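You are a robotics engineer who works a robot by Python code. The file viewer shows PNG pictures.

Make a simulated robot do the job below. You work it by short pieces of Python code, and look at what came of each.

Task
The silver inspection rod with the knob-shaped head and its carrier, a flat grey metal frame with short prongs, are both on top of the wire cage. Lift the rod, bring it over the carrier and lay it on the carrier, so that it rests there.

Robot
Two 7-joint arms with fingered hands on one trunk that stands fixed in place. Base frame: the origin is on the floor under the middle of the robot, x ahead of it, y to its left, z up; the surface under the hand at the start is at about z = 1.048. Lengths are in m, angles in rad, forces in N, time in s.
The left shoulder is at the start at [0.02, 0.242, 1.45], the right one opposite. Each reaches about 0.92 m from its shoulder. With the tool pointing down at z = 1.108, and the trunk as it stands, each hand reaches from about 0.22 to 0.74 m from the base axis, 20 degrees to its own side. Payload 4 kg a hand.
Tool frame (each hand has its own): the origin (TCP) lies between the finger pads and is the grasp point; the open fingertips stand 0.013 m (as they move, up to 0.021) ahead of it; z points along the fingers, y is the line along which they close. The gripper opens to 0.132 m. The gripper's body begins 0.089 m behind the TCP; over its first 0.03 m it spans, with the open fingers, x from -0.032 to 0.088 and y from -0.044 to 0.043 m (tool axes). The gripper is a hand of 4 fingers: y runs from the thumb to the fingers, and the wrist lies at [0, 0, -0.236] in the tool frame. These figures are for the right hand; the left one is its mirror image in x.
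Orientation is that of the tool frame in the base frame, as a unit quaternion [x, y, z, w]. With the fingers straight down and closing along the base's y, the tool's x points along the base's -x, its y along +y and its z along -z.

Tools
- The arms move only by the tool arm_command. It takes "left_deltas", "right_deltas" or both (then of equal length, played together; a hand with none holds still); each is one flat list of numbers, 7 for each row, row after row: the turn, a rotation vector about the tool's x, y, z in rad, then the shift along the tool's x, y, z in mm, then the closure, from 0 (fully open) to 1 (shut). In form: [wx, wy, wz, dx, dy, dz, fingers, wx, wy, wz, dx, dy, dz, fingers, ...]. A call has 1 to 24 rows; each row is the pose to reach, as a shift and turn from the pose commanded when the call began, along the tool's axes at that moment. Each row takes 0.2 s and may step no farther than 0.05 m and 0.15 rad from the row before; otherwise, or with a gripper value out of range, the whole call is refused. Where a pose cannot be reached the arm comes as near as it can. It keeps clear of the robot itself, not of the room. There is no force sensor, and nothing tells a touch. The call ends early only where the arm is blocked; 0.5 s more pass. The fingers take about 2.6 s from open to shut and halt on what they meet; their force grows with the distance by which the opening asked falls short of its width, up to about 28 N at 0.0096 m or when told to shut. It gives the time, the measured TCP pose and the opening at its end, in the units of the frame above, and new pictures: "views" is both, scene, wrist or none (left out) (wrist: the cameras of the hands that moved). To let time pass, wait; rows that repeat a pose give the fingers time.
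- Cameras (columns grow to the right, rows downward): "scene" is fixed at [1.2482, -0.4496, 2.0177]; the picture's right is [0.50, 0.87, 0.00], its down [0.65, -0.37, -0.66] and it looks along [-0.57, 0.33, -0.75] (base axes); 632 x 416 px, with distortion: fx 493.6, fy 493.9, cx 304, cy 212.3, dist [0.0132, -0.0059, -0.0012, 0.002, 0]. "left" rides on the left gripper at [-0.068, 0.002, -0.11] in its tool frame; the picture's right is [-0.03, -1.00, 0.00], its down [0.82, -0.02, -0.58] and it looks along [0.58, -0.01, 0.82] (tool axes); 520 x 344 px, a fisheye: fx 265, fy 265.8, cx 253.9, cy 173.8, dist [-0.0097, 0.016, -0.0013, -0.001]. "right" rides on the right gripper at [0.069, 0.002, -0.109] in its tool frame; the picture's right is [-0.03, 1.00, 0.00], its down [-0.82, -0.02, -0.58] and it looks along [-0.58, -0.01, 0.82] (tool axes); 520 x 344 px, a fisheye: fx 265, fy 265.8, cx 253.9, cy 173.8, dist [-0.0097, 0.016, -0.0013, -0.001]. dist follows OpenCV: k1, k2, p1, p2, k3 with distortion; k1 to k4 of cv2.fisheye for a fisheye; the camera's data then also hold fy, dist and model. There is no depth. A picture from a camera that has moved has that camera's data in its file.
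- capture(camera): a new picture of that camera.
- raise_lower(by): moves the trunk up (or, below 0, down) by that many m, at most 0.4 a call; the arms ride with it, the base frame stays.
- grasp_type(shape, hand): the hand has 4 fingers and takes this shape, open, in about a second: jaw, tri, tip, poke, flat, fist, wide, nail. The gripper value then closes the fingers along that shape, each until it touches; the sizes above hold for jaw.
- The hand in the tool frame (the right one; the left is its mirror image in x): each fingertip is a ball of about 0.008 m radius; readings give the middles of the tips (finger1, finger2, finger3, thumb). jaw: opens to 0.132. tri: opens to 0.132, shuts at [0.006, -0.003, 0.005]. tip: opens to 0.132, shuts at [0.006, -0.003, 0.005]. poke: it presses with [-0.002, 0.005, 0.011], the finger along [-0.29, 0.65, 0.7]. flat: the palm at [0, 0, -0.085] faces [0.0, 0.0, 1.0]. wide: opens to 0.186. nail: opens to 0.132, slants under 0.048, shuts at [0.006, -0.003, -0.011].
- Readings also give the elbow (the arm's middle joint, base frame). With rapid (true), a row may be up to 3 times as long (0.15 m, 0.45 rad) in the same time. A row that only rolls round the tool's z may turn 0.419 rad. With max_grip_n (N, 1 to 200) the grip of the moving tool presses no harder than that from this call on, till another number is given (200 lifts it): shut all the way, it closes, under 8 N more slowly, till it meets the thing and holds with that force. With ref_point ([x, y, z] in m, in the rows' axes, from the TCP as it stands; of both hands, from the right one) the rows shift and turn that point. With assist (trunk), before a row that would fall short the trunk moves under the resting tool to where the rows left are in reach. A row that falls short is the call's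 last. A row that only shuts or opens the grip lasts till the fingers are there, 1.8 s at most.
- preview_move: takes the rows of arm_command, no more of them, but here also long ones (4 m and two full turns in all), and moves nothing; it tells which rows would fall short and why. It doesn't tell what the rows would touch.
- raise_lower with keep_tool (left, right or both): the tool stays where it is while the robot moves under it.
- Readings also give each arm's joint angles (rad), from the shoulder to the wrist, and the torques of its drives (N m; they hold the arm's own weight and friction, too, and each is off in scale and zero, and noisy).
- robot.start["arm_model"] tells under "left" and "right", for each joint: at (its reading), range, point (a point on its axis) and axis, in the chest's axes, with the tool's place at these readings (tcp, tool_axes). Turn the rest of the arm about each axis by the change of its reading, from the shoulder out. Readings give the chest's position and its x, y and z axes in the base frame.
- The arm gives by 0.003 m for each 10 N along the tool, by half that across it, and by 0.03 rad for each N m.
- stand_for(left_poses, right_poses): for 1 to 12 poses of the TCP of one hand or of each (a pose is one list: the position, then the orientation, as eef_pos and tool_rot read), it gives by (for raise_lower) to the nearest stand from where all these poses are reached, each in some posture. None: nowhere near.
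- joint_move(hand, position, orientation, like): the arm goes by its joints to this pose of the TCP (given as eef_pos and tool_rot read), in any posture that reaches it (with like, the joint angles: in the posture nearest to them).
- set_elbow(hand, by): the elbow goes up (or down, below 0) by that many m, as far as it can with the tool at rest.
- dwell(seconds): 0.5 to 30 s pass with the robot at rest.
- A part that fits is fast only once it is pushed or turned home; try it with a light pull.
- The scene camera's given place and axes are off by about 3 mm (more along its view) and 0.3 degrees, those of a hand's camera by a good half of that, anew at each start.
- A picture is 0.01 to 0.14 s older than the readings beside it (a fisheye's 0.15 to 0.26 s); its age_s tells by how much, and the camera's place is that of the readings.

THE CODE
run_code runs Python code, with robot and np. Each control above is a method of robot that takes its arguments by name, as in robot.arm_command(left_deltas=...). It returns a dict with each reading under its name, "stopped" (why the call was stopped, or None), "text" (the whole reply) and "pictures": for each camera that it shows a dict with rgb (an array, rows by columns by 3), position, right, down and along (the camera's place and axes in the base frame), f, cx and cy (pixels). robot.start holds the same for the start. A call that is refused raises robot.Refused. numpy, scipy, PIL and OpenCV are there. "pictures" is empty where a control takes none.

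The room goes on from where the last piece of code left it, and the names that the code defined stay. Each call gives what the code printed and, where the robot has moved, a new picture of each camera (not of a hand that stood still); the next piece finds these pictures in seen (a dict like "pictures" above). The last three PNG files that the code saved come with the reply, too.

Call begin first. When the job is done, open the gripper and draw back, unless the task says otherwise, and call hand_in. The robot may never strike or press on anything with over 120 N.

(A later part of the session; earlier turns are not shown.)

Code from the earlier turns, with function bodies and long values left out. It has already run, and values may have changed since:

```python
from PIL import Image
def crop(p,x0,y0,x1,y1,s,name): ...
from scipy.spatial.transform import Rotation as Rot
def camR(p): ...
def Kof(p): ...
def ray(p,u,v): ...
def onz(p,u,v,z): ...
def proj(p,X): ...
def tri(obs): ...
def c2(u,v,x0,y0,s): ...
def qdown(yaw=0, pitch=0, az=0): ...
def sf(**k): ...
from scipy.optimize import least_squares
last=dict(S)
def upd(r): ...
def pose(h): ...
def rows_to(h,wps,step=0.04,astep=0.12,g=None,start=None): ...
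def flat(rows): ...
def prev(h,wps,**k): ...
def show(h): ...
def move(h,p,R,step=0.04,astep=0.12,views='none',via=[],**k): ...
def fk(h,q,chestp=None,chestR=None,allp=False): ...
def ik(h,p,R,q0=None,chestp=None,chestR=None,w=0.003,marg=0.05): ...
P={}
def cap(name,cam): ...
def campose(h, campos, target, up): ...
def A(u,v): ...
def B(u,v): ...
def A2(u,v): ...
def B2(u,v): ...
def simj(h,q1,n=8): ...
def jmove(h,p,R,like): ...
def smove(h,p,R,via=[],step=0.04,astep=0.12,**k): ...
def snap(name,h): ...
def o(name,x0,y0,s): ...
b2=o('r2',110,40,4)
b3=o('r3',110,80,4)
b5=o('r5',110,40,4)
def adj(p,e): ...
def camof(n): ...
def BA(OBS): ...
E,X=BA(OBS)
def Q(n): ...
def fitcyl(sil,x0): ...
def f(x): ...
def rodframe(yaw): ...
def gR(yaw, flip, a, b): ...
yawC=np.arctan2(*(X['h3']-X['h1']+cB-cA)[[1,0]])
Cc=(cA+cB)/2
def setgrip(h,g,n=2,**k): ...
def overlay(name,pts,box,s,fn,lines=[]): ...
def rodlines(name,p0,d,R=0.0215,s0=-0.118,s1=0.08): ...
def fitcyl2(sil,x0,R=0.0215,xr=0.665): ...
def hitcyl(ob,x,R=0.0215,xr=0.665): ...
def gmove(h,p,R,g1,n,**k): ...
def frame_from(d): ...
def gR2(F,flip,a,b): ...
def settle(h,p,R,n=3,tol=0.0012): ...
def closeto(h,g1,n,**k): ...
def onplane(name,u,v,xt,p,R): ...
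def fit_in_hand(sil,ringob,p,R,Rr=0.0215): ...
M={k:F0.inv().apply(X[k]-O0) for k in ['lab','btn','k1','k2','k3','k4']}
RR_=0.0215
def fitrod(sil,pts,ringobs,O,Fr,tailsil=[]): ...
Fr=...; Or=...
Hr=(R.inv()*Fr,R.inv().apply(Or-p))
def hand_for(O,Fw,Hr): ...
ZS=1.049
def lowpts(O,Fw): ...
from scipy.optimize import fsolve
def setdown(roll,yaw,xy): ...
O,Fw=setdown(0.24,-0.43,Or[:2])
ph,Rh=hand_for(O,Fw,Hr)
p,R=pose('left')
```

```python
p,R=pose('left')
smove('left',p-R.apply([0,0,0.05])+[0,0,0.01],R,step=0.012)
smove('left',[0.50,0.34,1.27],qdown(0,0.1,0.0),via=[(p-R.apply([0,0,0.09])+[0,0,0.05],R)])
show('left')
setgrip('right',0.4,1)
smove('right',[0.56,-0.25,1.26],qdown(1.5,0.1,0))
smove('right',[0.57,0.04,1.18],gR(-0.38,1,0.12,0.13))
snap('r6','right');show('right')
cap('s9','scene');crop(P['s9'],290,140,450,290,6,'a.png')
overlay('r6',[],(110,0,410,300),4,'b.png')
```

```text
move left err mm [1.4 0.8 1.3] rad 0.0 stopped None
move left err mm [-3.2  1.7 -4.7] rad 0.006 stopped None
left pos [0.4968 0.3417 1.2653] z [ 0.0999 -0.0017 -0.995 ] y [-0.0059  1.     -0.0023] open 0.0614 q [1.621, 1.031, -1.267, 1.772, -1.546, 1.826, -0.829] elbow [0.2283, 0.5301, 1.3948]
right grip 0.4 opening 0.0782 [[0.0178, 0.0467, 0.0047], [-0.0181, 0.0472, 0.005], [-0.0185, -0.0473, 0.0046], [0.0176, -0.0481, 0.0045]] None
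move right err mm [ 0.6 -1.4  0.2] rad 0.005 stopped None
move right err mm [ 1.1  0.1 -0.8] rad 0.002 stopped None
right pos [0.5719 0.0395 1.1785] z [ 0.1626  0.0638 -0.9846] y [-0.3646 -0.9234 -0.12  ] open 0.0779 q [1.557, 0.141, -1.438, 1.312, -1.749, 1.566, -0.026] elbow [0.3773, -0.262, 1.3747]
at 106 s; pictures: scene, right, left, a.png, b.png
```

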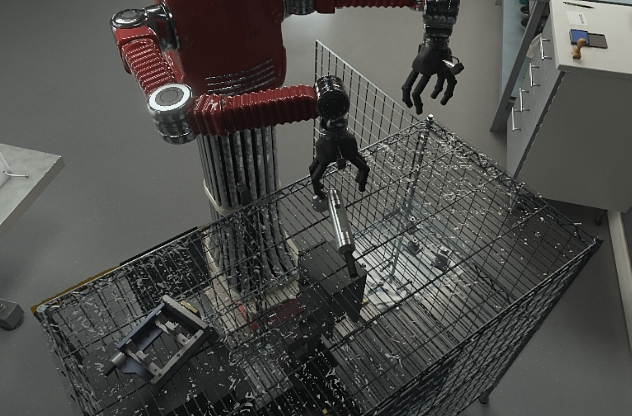

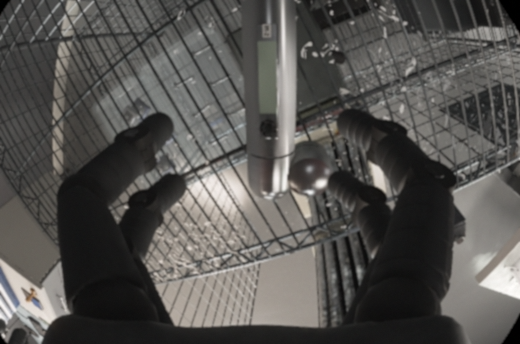

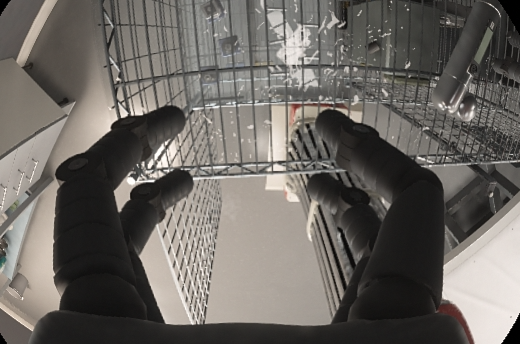

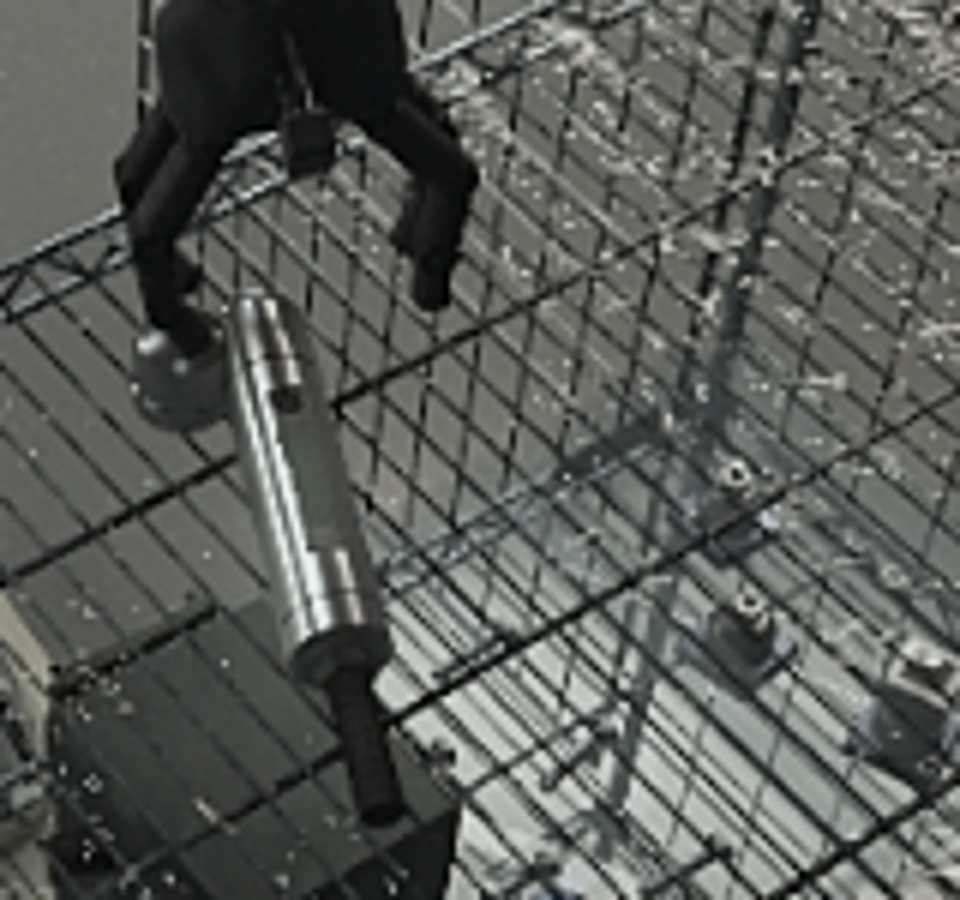

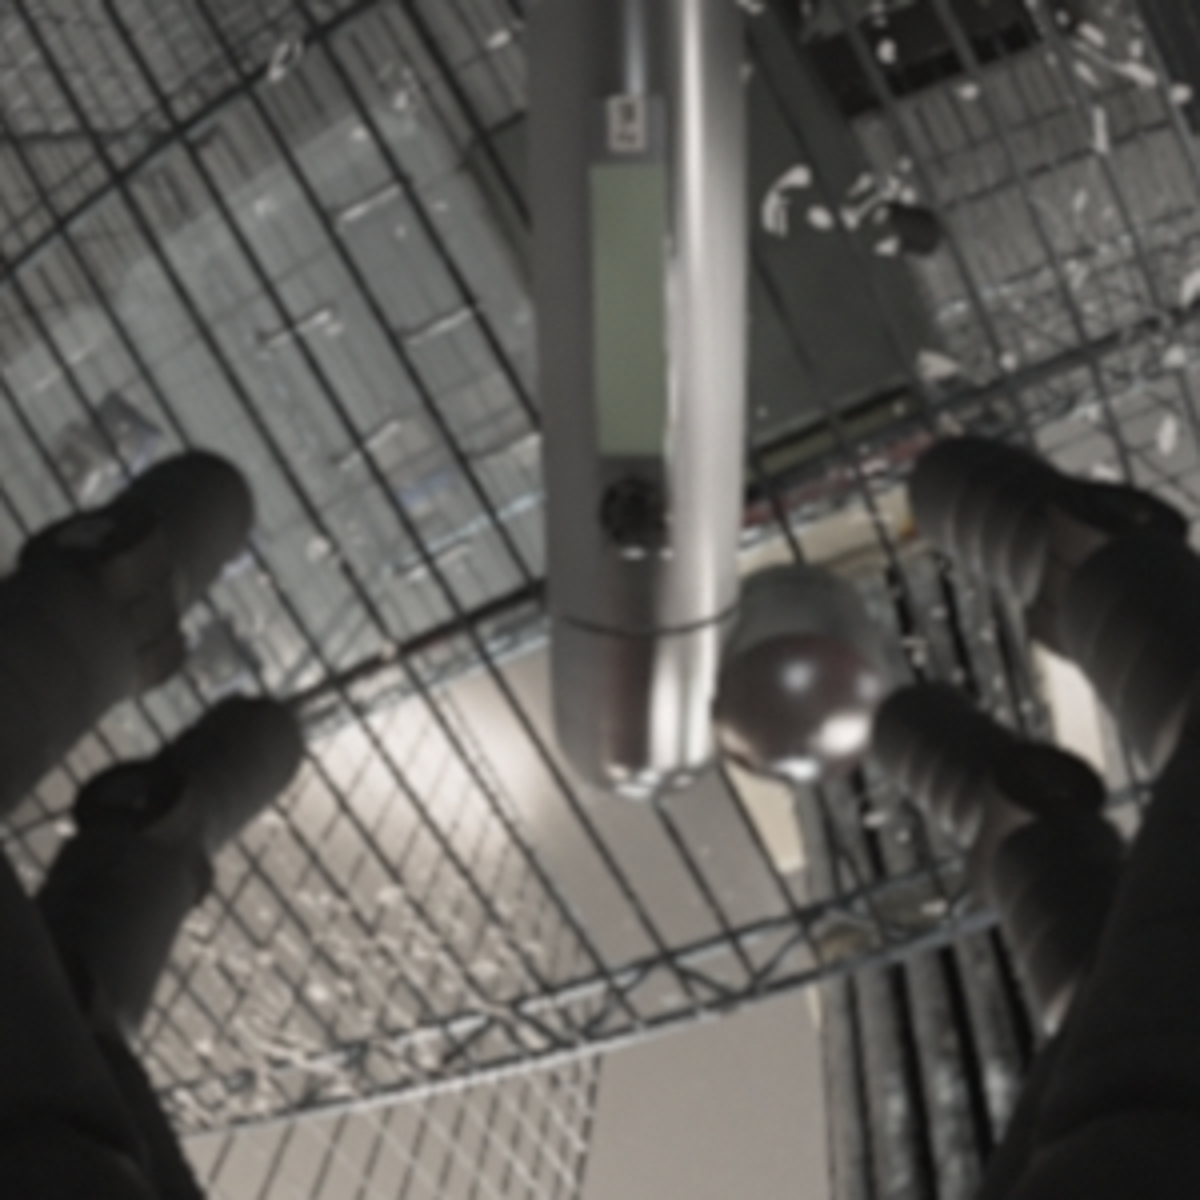

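```python
h=o('r6',110,0,4);g9=o('s9',290,140,6)
Or,Fr=fitrod([h(528,100),h(541,450),h(550,610),h(747,100),h(744,450),h(738,600),g9(291,650),g9(387,630),g9(230,350),g9(310,330)],
 [('lab',h(627,123)),('btn',h(633,512)),('k1',h(591,166)),('k2',h(664,165)),('k3',h(601,456)),('k4',h(666,455)),('tail',g9(383,808)),('btn',g9(287,397))],[h(645,634),h(590,626),h(710,622)],np.array([0.54,0.06,1.0705]),Rot.from_euler('z',-0.38))
for nm,obs in dict(ni=[b2(866,192),b3(790,203),b5(230,303)],no=[b2(922,195),b3(846,205),b5(226,262)],fi=[b2(812,680),b3(770,672),b5(800,368)],fo=[b2(858,685),b3(815,672),b5(812,325)],
   brass=[b2(935,378),b3(868,372),b5(430,240)],
   pAn1=[b2(655,432),b3(612,431)],pAn2=[b2(717,430),b3(673,428)]).items():
    Xp,res=tri([(Q(n),u,v) for n,u,v in obs]);print(nm,Xp,'carrier frame',rodframe(yawC).inv().apply(Xp-Cc),res)
for k in ['pAn','pAf','pBn','pBf','cAb','cBb','cAt','cBt']: print(k,rodframe(yawC).inv().apply(X[k]-Cc))
```

```text
ring [0.535  0.0538 1.0702] yaw,pitch(tail down +),roll [-0.3771 -0.0334 -0.0077] res [-0.2  0.1 -0.3  0.7  0.7  0.5 -1.4 -0.  -3.5  0.9  0.  -0.3 -0.1 -0.3
 -0.1 -0.1  0.4  0.  -0.4 -0.2  0.  -0.2 -0.9 -0.4 -0.6 -0.2 -0.2 -0.6
 -0.2]
ni [ 0.5998 -0.4319  1.0914] carrier frame [-0.0758 -0.063  -0.0256] [array([-1.1,  0.8]), array([ 0.8, -0.4]), array([-0.3, -0.2])]
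no [ 0.5948 -0.4213  1.0929] carrier frame [-0.0876 -0.0632 -0.0241] [array([-0.2,  0.9]), array([ 0.2, -1.1]), array([0.2, 0.1])]
fi [ 0.7158 -0.3782  1.0917] carrier frame [-0.0773  0.0648 -0.0253] [array([-0.7,  1.1]), array([ 0.5, -0.8]), array([-0.2, -0.3])]
fo [ 0.7103 -0.3672  1.093 ] carrier frame [-0.0897  0.0643 -0.024 ] [array([-0.3, -0.1]), array([ 0.6, -1.7]), array([1.6, 1.5])]
brass [ 0.6288 -0.3964  1.0906] carrier frame [-0.0963 -0.022  -0.0264] [array([-0.2,  0.4]), array([ 0.3, -1.1]), array([0.6, 0.4])]
pAn1 [ 0.6631 -0.4479  1.0939] carrier frame [-0.0353 -0.0118 -0.0231] [array([-0.4, -0.2]), array([0.4, 0.2])]
pAn2 [ 0.6582 -0.435   1.0924] carrier frame [-0.0491 -0.011  -0.0246] [array([0.1, 0. ]), array([-0.1, -0. ])]
pAn [-0.0393 -0.0253  0.0019]
pAf [-0.0397  0.0258  0.0023]
pBn [ 0.0399 -0.0256  0.0025]
pBf [0.0391 0.0251 0.0037]
cAb [-0.0393  0.011  -0.0216]
cBb [ 0.0402  0.011  -0.0213]
cAt [-0.0395  0.0231 -0.0071]
cBt [ 0.0401  0.0236 -0.008 ]
at 106 s; pictures: none, as the robot has not moved
```

```python
def fitflat(pts,O,yaw):
    def f(x): return np.concatenate([proj(Q(n),np.r_[x[:2],x[3]]+rodframe(x[2]).apply(M[k]))[0]-[u,v] for k,(n,u,v) in pts]+[[(x[3]-1.0705)/0.001]])
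    s=least_squares(f,np.r_[O[:2],yaw,1.0705]);print(s.x,s.fun.round(1));return np.r_[s.x[:2],s.x[3]],s.x[2]
pts6=[('lab',h(627,123)),('btn',h(633,512)),('k1',h(591,166)),('k2',h(664,165)),('k3',h(601,456)),('k4',h(666,455))]
Or,yw=fitflat(pts6,Or,-0.38)
RG3=gR(yw,1,0.15,0.13);G3=Or+rodframe(yw).apply([0.049,0,0]);z3=RG3.apply([0,0,1])
setgrip('right',0.45,1)
smove('right',G3-z3*0.038,RG3,step=0.02)
snap('r7','right');show('right')
def rodov(name,O,Fw,box,s,fn,extra=[]):
    th=np.linspace(0,2*np.pi,40)
    L=rodlines(name,O,Fw.apply([1,0,0]),s0=-0.05,s1=0.148)+[O+Fw.apply(np.c_[0*th,RR_*np.cos(th),RR_*np.sin(th)])[:21]]+extra
    overlay(name,[O+Fw.apply(M[k]) for k in M],box,s,fn,L)
rodov('r7',Or,rodframe(yw),(110,0,410,300),4,'a.png')
```

```text
[ 0.5341  0.054  -0.3717  1.0707] [-0.1  0.1  0.1 -0.2 -0.1  0.2  0.2  0.2 -0.2 -0.2  0.1 -0.2  0.2]
right grip 0.45 opening 0.0661 [[0.0178, 0.0407, 0.0052], [-0.0177, 0.0393, 0.0051], [-0.0179, -0.0402, 0.0046], [0.0184, -0.0426, 0.005]] None
move right err mm [0.2 0.2 1. ] rad 0.001 stopped None
right pos [0.573  0.0326 1.1089] z [ 0.1753  0.0925 -0.9801] y [-0.3501 -0.9246 -0.1499] open 0.0721 q [1.452, 0.183, -1.491, 1.353, -1.829, 1.443, -0.031] elbow [0.3717, -0.2784, 1.3358]
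at 109 s; pictures: scene, right, a.png
```

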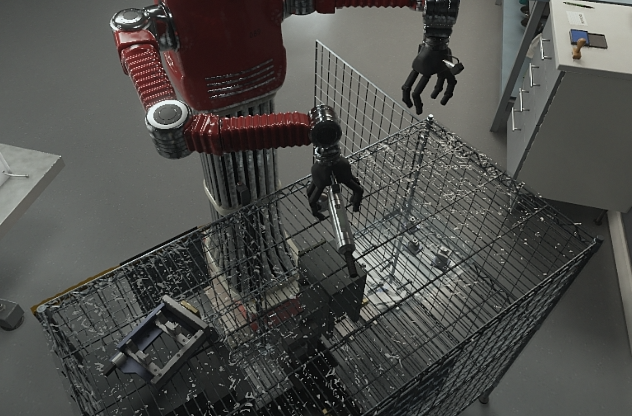

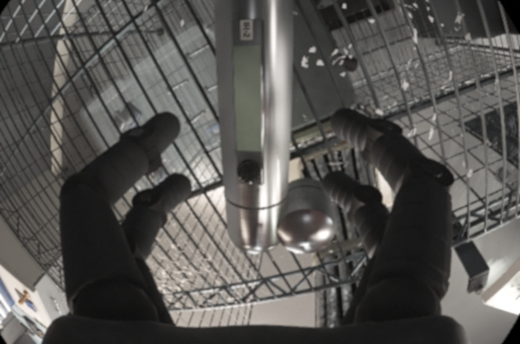

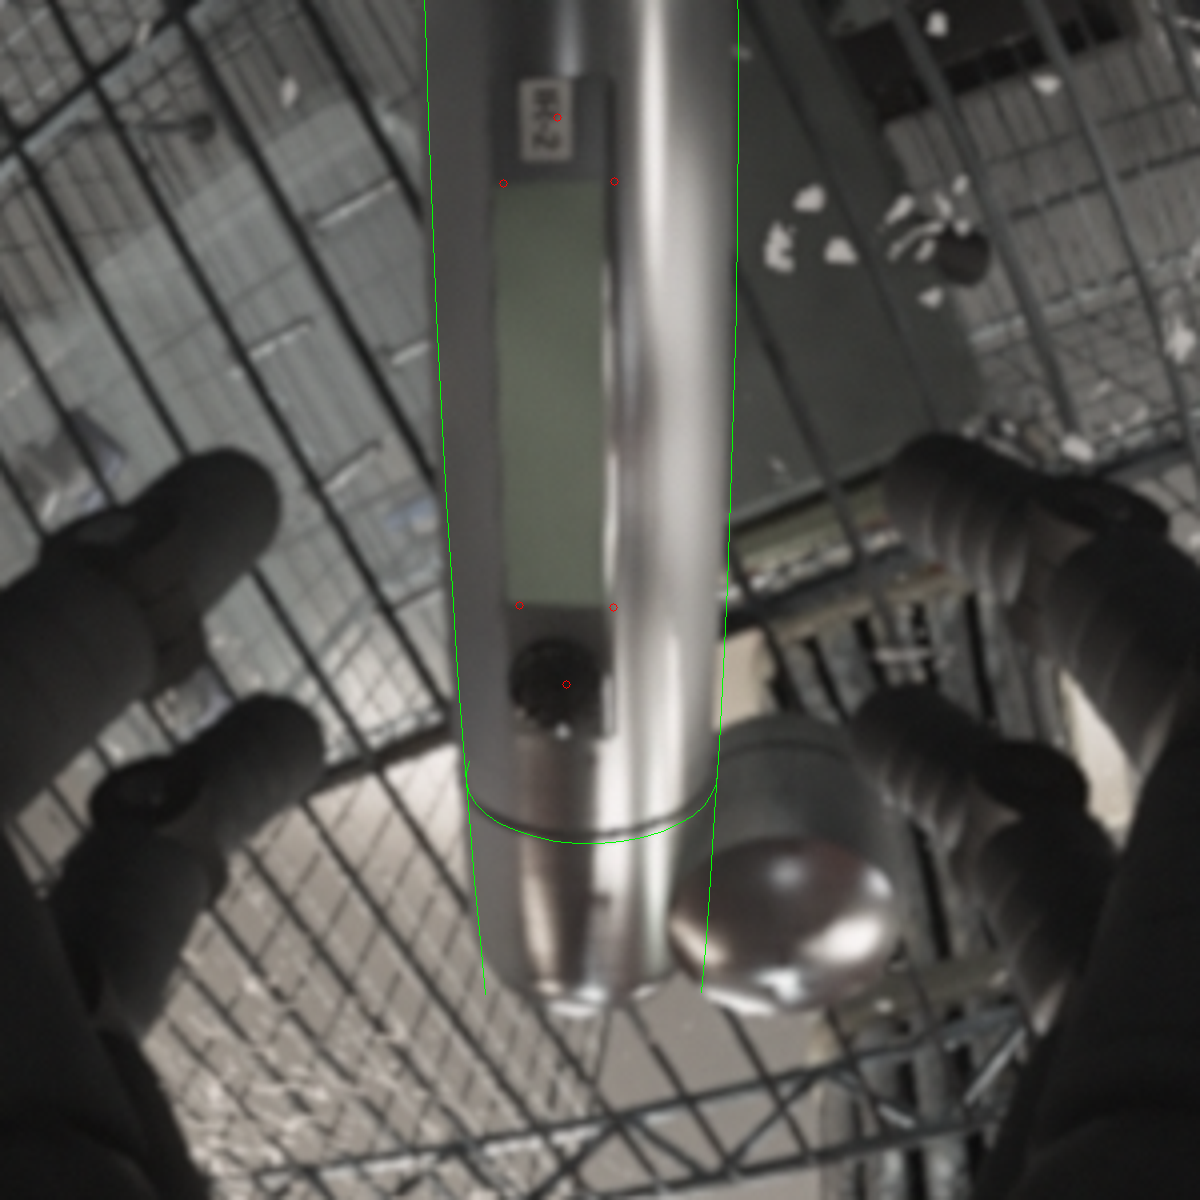

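```python
h=o('r7',110,0,4)
Or,yw=fitflat([('lab',h(546,120)),('btn',h(556,686)),('k1',h(493,183)),('k2',h(603,181)),('k3',h(508,605)),('k4',h(603,607))],Or,yw)
RG3=gR(yw,1,0.15,0.13);G3=Or+rodframe(yw).apply([0.049,0,0]);G3[2]=1.0705;z3=RG3.apply([0,0,1])
smove('right',G3-z3*0.0035,RG3,step=0.008)
settle('right',G3-z3*0.0035,RG3)
closeto('right',0.62,2,max_grip_n=15)
snap('r8','right');show('right');print(G3-z3*0.0035)
rodov('r8',Or,rodframe(yw),(110,0,410,300),4,'a.png')
```

```text
[ 0.5345  0.0555 -0.3737  1.0707] [ 0.1 -0.5 -0.1 -0.5 -0.2  0.4  0.   0.4  0.2  0.1 -0.   0.2  0.2]
move right err mm [-0.8 -0.5  0.2] rad 0.002 stopped None
right grip 0.62 opening 0.0506 [[0.0183, 0.032, 0.0044], [-0.0181, 0.0328, 0.0053], [-0.0186, -0.0327, 0.0049], [0.018, -0.0323, 0.0049]] None
right pos [0.5787 0.0369 1.0744] z [ 0.1753  0.0925 -0.9801] y [-0.3501 -0.9246 -0.1499] open 0.0507 q [1.407, 0.154, -1.518, 1.29, -1.862, 1.389, -0.054] elbow [0.372, -0.2652, 1.3205]
[0.5795 0.0373 1.0739]
at 112 s; pictures: scene, right, a.png
```

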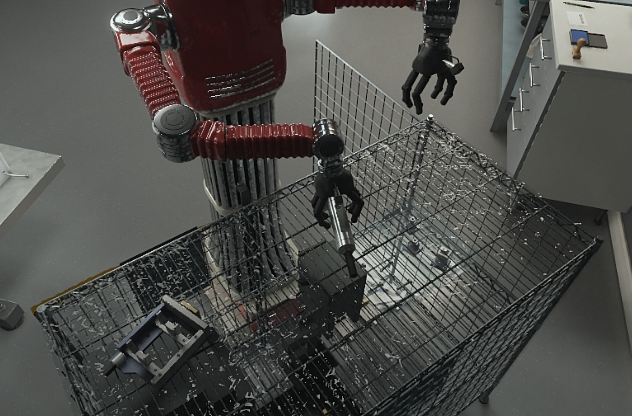

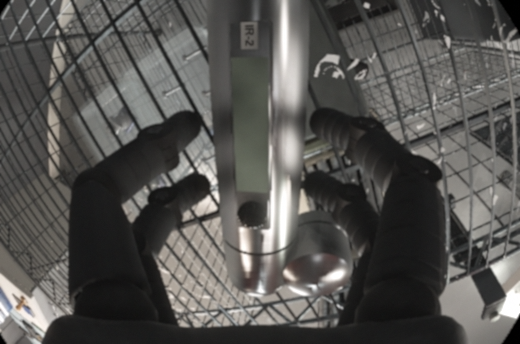

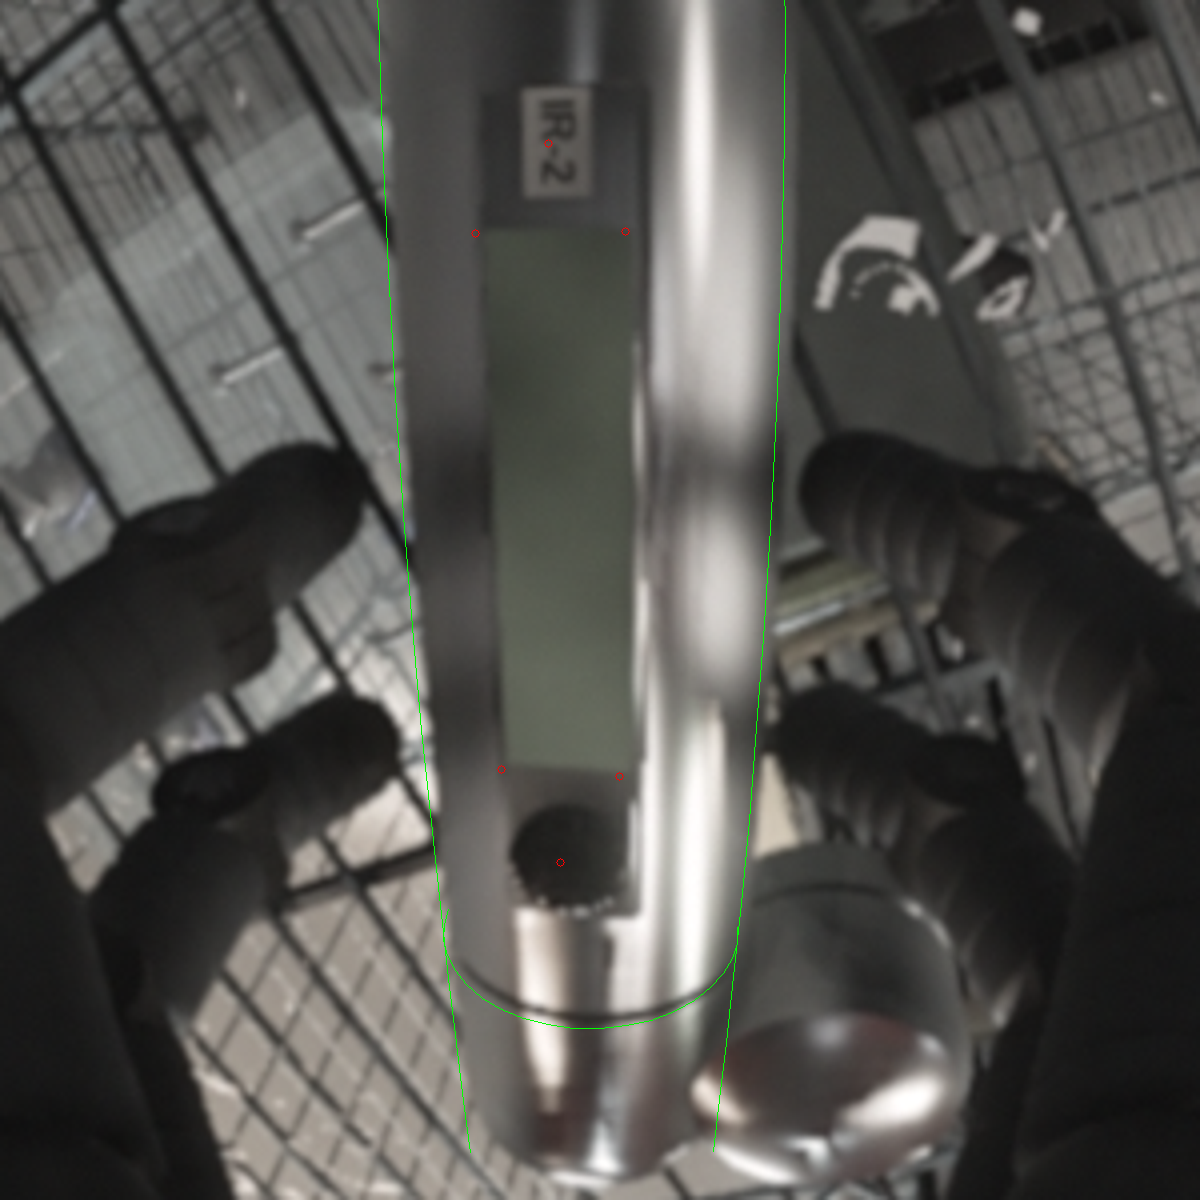

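```python
closeto('right',0.73,4)
snap('r9','right');show('right')
p,R=pose('right');tq0=last['right_joint torques']
smove('right',p+[0,0,0.015],R,step=0.004)
snap('r10','right');show('right');print(last['right_fingertips'],tq0,last['right_joint torques'])
upd(robot.dwell(seconds=2));cap('r11','right')
Image.fromarray(np.hstack([P[k]['rgb'][:,130:390] for k in ['r9','r10','r11']])).resize((1560,688)).save('a.png')
```

```text
right grip 0.73 opening 0.0406 [[0.0181, 0.0267, 0.0044], [-0.018, 0.027, 0.004], [-0.0186, -0.0268, 0.0037], [0.0179, -0.0258, 0.0051]] None
right pos [0.5788 0.0367 1.074 ] z [ 0.1753  0.0925 -0.9801] y [-0.3501 -0.9246 -0.1499] open 0.0403 q [1.407, 0.154, -1.518, 1.292, -1.862, 1.389, -0.054] elbow [0.372, -0.2652, 1.3205]
move right err mm [ 0.4  2.9 -0.4] rad 0.002 stopped None
right pos [0.5793 0.0397 1.0886] z [ 0.1734  0.0929 -0.9805] y [-0.3503 -0.9246 -0.1496] open 0.0403 q [1.428, 0.155, -1.506, 1.3, -1.847, 1.412, -0.051] elbow [0.3718, -0.2662, 1.329]
[[0.0186, 0.0274, 0.0043], [-0.0183, 0.0275, 0.0049], [-0.0186, -0.0268, 0.0037], [0.0177, -0.0251, 0.0041]] [20.51, -0.96, 7.31, 1.12, -0.34, -0.19, -0.09] [21.85, -0.88, 8.49, 0.82, -0.48, -0.13, -0.11]
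at 118 s; pictures: scene, right, a.png
```

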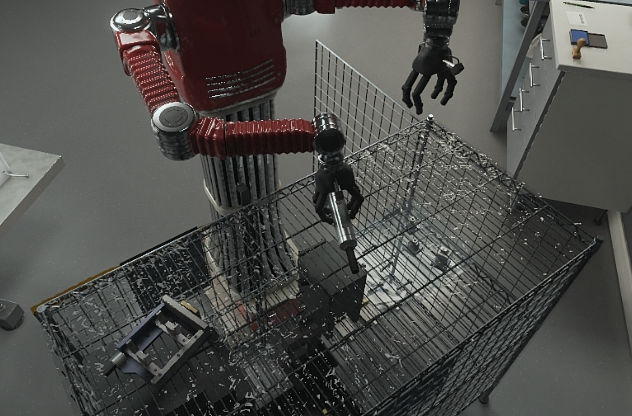

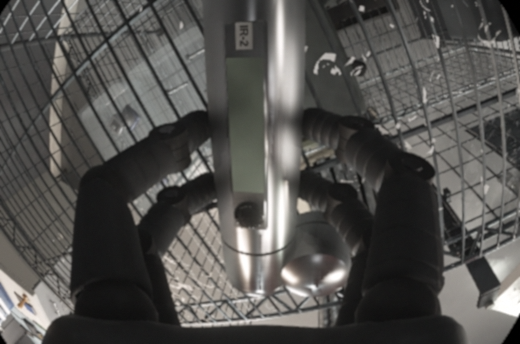

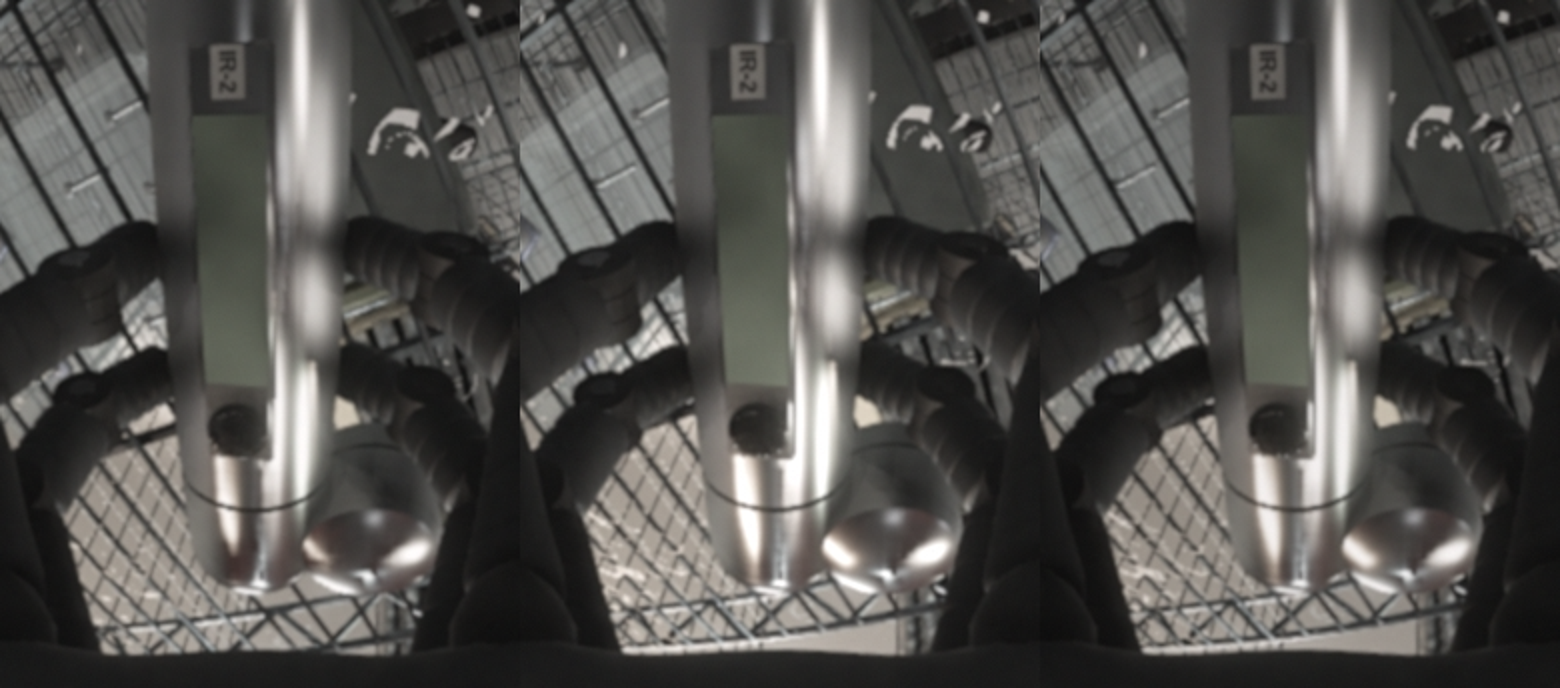

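```python
p,R=pose('right')
RP=gR(yawC,1,0.15,0.13);zP=RP.apply([0,0,1]);pP=Cc-zP*0.0035
smove('right',p+[0,0,0.11],R,step=0.015)
smove('right',[0.63,-0.25,1.20],gR(-0.85,1,0.15,0.13),step=0.025,astep=0.06)
smove('right',pP+[0,0,0.065],RP,step=0.02,astep=0.05)
snap('r12','right');show('right')
cap('s10','scene');crop(P['s10'],70,230,250,410,5,'b.png')
overlay('r12',[X[k] for k in ['h1','h2','h3','hAn','hBn','hAf','hBf','blue','pAn','pAf','pBn','pBf']],(110,0,410,300),4,'a.png')
```

```text
move right err mm [ 1.9 -1.3  1.6] rad 0.0 stopped None
move right err mm [-0.3 -1.4 -1.5] rad 0.003 stopped None
move right err mm [-2.7  1.1  2.8] rad 0.003 stopped None
right pos [ 0.6848 -0.474   1.1877] z [ 0.1913 -0.0597 -0.9797] y [-0.8975 -0.4147 -0.15  ] open 0.0403 q [1.574, 0.696, -1.379, 0.754, -1.78, 1.51, -0.375] elbow [0.3128, -0.4485, 1.3844]
at 126 s; pictures: scene, right, b.png, a.png
```

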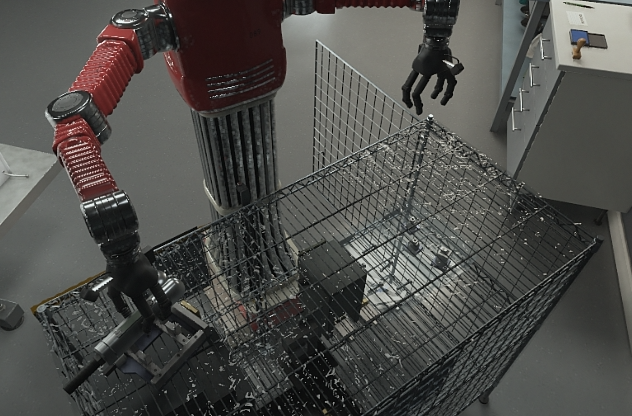

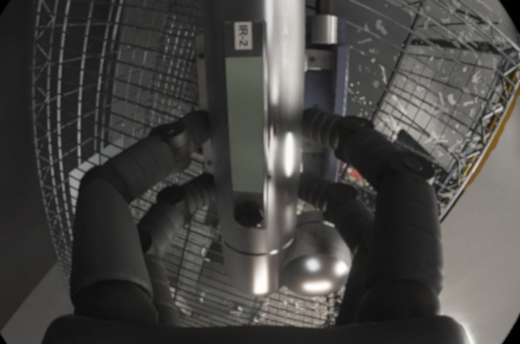

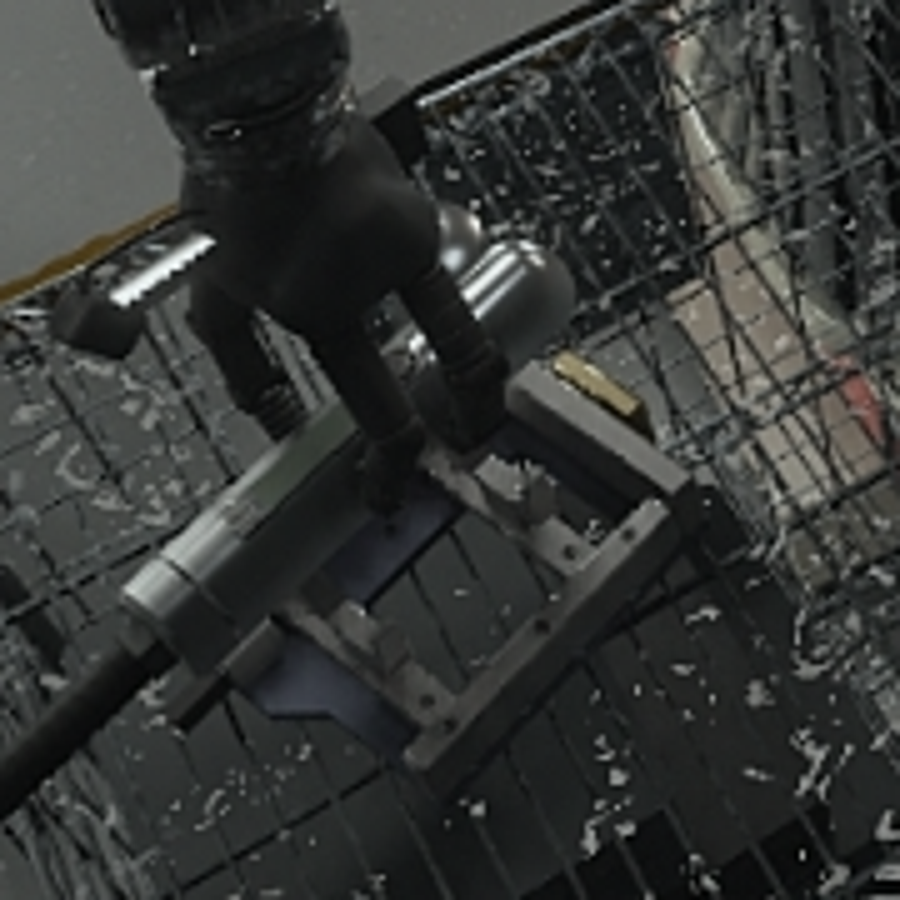

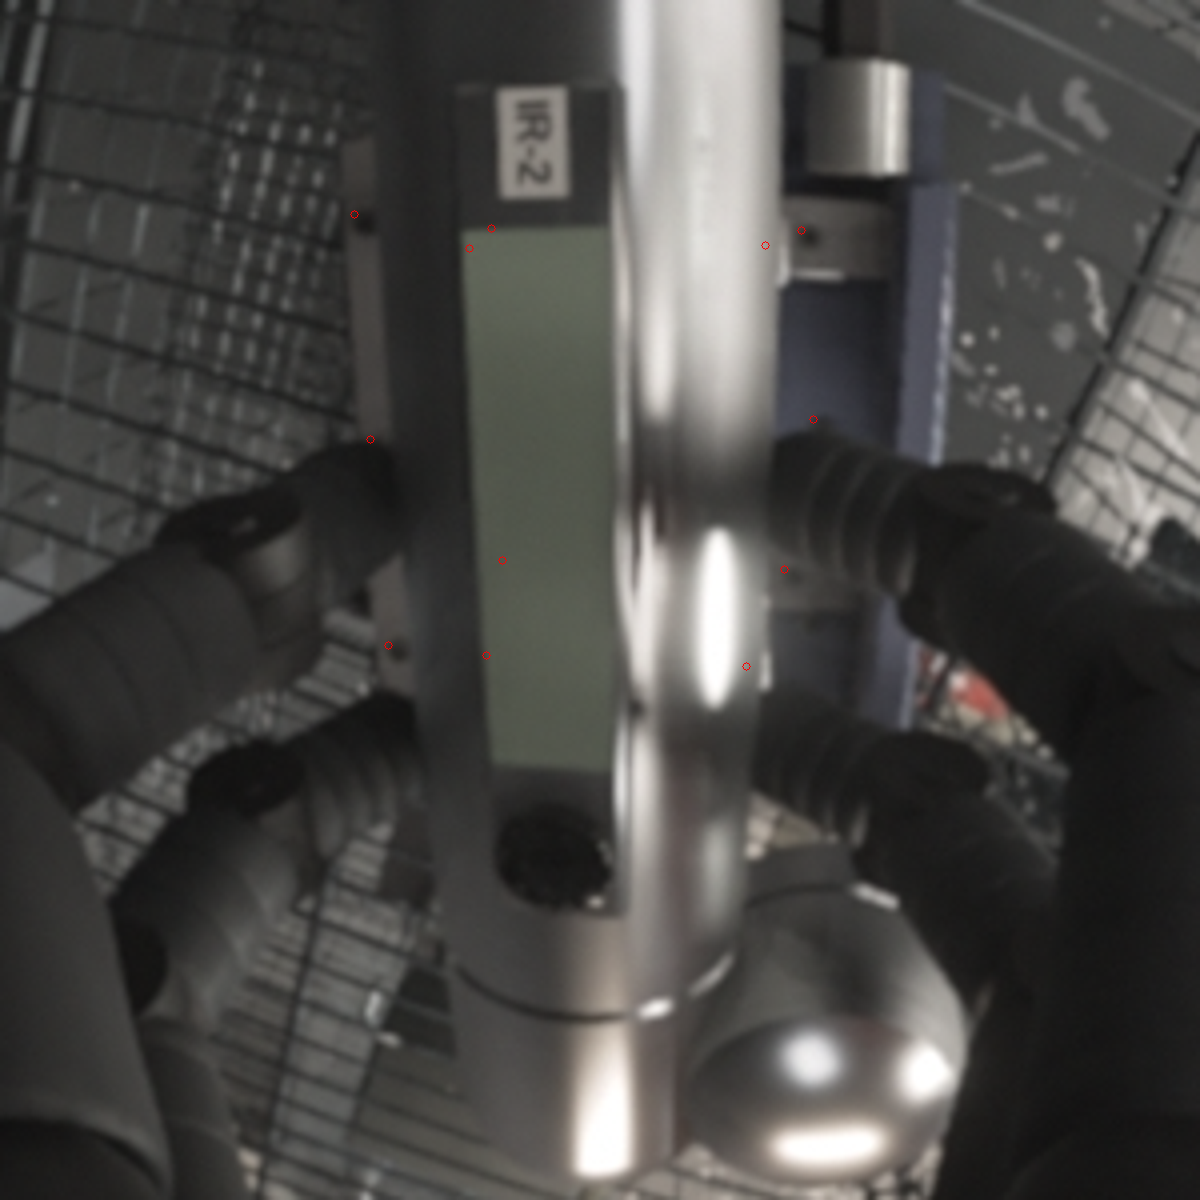

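```python
def carshift(obs):
    def f(x): return np.concatenate([proj(Q(n),X[k]+[x[0],x[1],0])[0]-[u,v] for k,(n,u,v) in obs])
    s=least_squares(f,[0,0]);print('carrier shift',s.x,s.fun.round(1));return np.r_[s.x,0]
h=o('r12',110,0,4);g10=o('s10',70,230,5)
dC=carshift([('h3',h(365,222)),('hBn',h(810,238)),('h1',h(398,651))])
p,R=pose('right')
Or,Fr=fitrod([h(378,100),h(392,400),h(421,760),h(445,940),h(782,60),h(778,350),h(752,830)],
 [('lab',h(533,143)),('btn',h(554,857)),('k1',h(462,231)),('k2',h(609,229)),('k3',h(492,766)),('k4',h(610,769))],[h(590,1020),h(510,1004),h(690,991)],p+rodframe(yawC).apply([-0.049,0,0]),rodframe(yawC))
FC=rodframe(yawC)
def rel(Or,Fr,dC):
    for nm,s in [('ring',0),('A',0.009),('mid',0.0485),('B',0.088)]: print(nm,FC.inv().apply(Or+Fr.apply([s,0,0])-Cc-dC))
    print('ypr',(FC.inv()*Fr).as_euler('ZYX'))
rel(Or,Fr,dC)
Hr=(R.inv()*Fr,R.inv().apply(Or-p))
print('tcp in carrier',FC.inv().apply(p-Cc-dC))
```

```text
carrier shift [-0.0027  0.0007] [-0.1 -0.2  0.2  0.  -0.1  0.2]
ring [ 0.6641 -0.432   1.1838] yaw,pitch(tail down +),roll [-1.1482 -0.0219 -0.0421] res [-0.5  0.1  0.9  0.3  0.   0.3  1.2  0.  -0.6 -0.5 -0.4 -0.1  0.2  0.4
  0.2  0.4 -0.7  0.   0.9 -0.  -0.1 -0.6]
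ring [-0.0476 -0.0022  0.0668]
A [-0.0386 -0.0022  0.067 ]
mid [ 0.0008 -0.0021  0.0679]
B [ 0.0403 -0.0021  0.0687]
ypr [ 0.0009 -0.0219 -0.0421]
tcp in carrier [-0.0009 -0.0005  0.0707]
at 126 s; pictures: none, as the robot has not moved
```

```python
pSeat=p+FC.apply([-0.0008,0.0021,-0.0679])
print(pSeat)
smove('right',pSeat+[0,0,0.022],RP,step=0.01)
settle('right',pSeat+[0,0,0.022],RP)
snap('r13','right');show('right')
cap('s11','scene');crop(P['s11'],70,250,230,410,6,'b.png')
overlay('r13',[X[k]+dC for k in ['h1','h2','h3','hAn','hBn','hAf','hBf','blue','pAn','pAf','pBn','pBf']],(110,0,410,300),4,'a.png')
```

```text
[ 0.6864 -0.4724  1.1198]
move right err mm [ 1.5 -1.9  0.1] rad 0.004 stopped None
move right err mm [-1.3  0.9  0.2] rad 0.004 stopped None
move right err mm [ 0.5 -0.3  0.3] rad 0.009 stopped None
right pos [ 0.6869 -0.4728  1.1417] z [ 0.1816 -0.0567 -0.9817] y [-0.902  -0.4072 -0.1434] open 0.0403 q [1.504, 0.682, -1.381, 0.731, -1.778, 1.443, -0.372] elbow [0.3141, -0.4401, 1.3625]
at 129 s; pictures: scene, right, b.png, a.png
```

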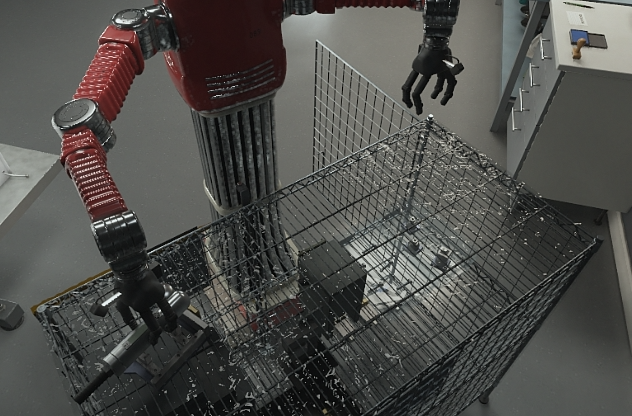

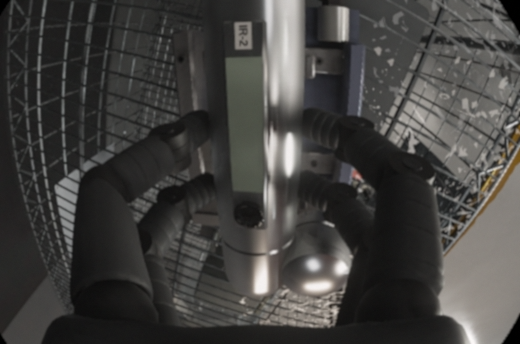

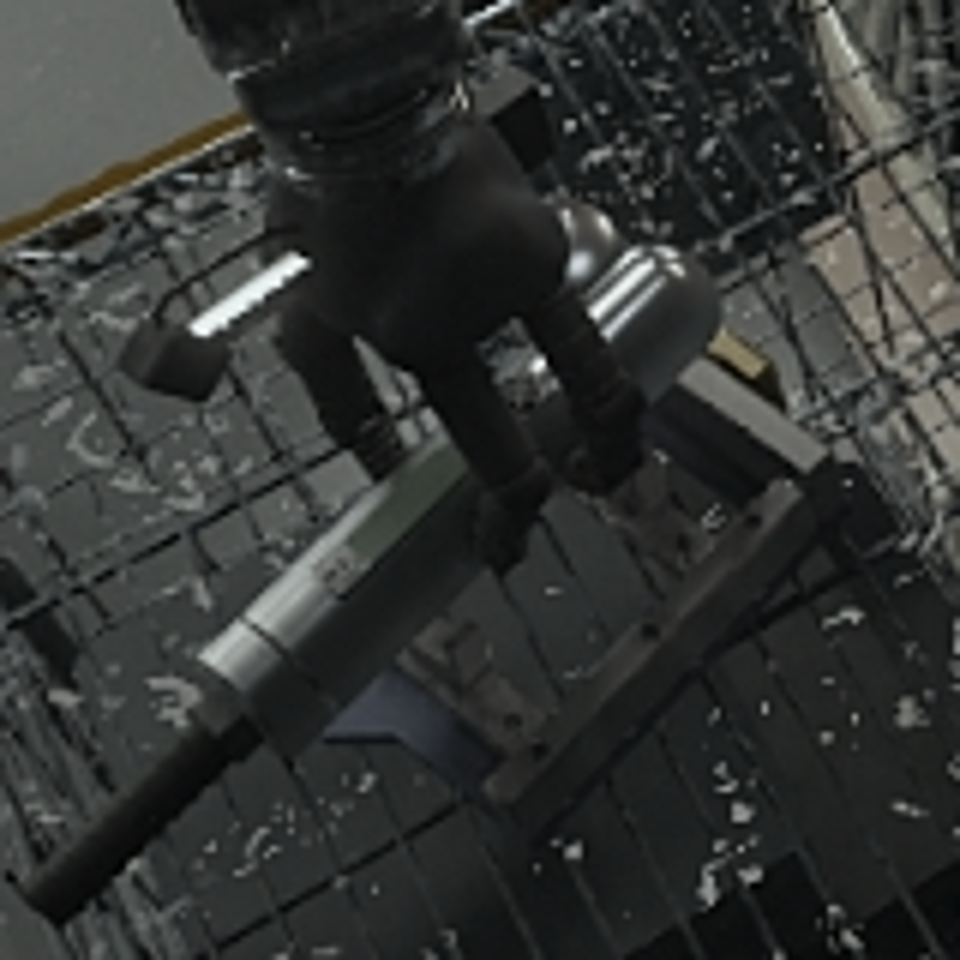

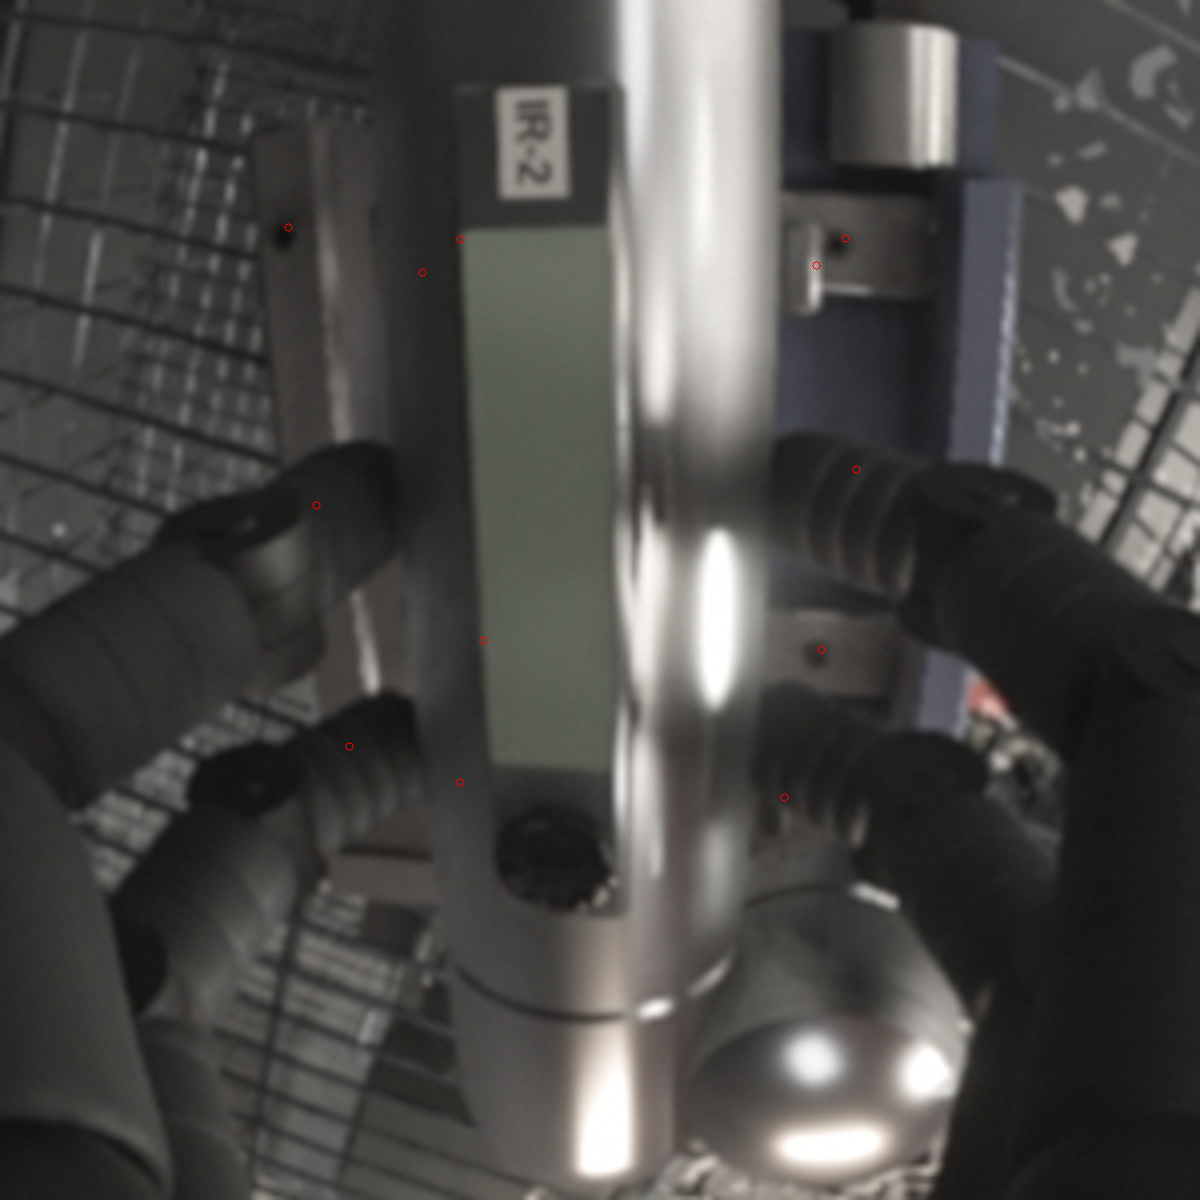

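```python
h=o('r13',110,0,4)
dC=carshift([('h3',h(283,235)),('hBn',h(838,246)),('hAn',h(816,656))])
p,R=pose('right');Fr=R*Hr[0];Or=p+R.apply(Hr[1]);rel(Or,Fr,dC)
e=FC.inv().apply(Or+Fr.apply([0.0485,0,0])-Cc-dC)
pSeat=p-FC.apply(e);print(pSeat)
smove('right',pSeat+[0,0,0.012],RP,step=0.004)
smove('right',pSeat+[0,0,0.005],RP,step=0.003)
snap('r14','right');show('right');print(last['right_joint torques'])
cap('s12','scene');crop(P['s12'],70,250,230,410,6,'b.png')
overlay('r14',[X[k]+dC for k in ['h1','h2','h3','hAn','hBn','hAf','hBf','blue','pAn','pAf','pBn','pBf']],(110,0,410,300),4,'a.png')
```

```text
carrier shift [-0.0023  0.0024] [ 0.   0.2  0.2 -0.1 -0.2 -0.2]
ring [-0.0465 -0.0005  0.0212]
A [-0.0375 -0.0006  0.0213]
mid [ 0.002  -0.0008  0.0219]
B [ 0.0415 -0.0011  0.0224]
ypr [-0.0067 -0.0139 -0.0489]
[ 0.6868 -0.4707  1.1198]
move right err mm [ 0.6  0.9 -0.8] rad 0.004 stopped None
move right err mm [-0.7  0.5 -0.6] rad 0.007 stopped None
right pos [ 0.6865 -0.471   1.1253] z [ 0.1922 -0.051  -0.98  ] y [-0.8977 -0.4127 -0.1546] open 0.0403 q [1.473, 0.696, -1.379, 0.759, -1.778, 1.407, -0.363] elbow [0.3112, -0.447, 1.3542]
[22.63, 1.64, 6.02, 0.81, -0.31, -0.22, -0.04]
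at 131 s; pictures: scene, right, b.png, a.png
```

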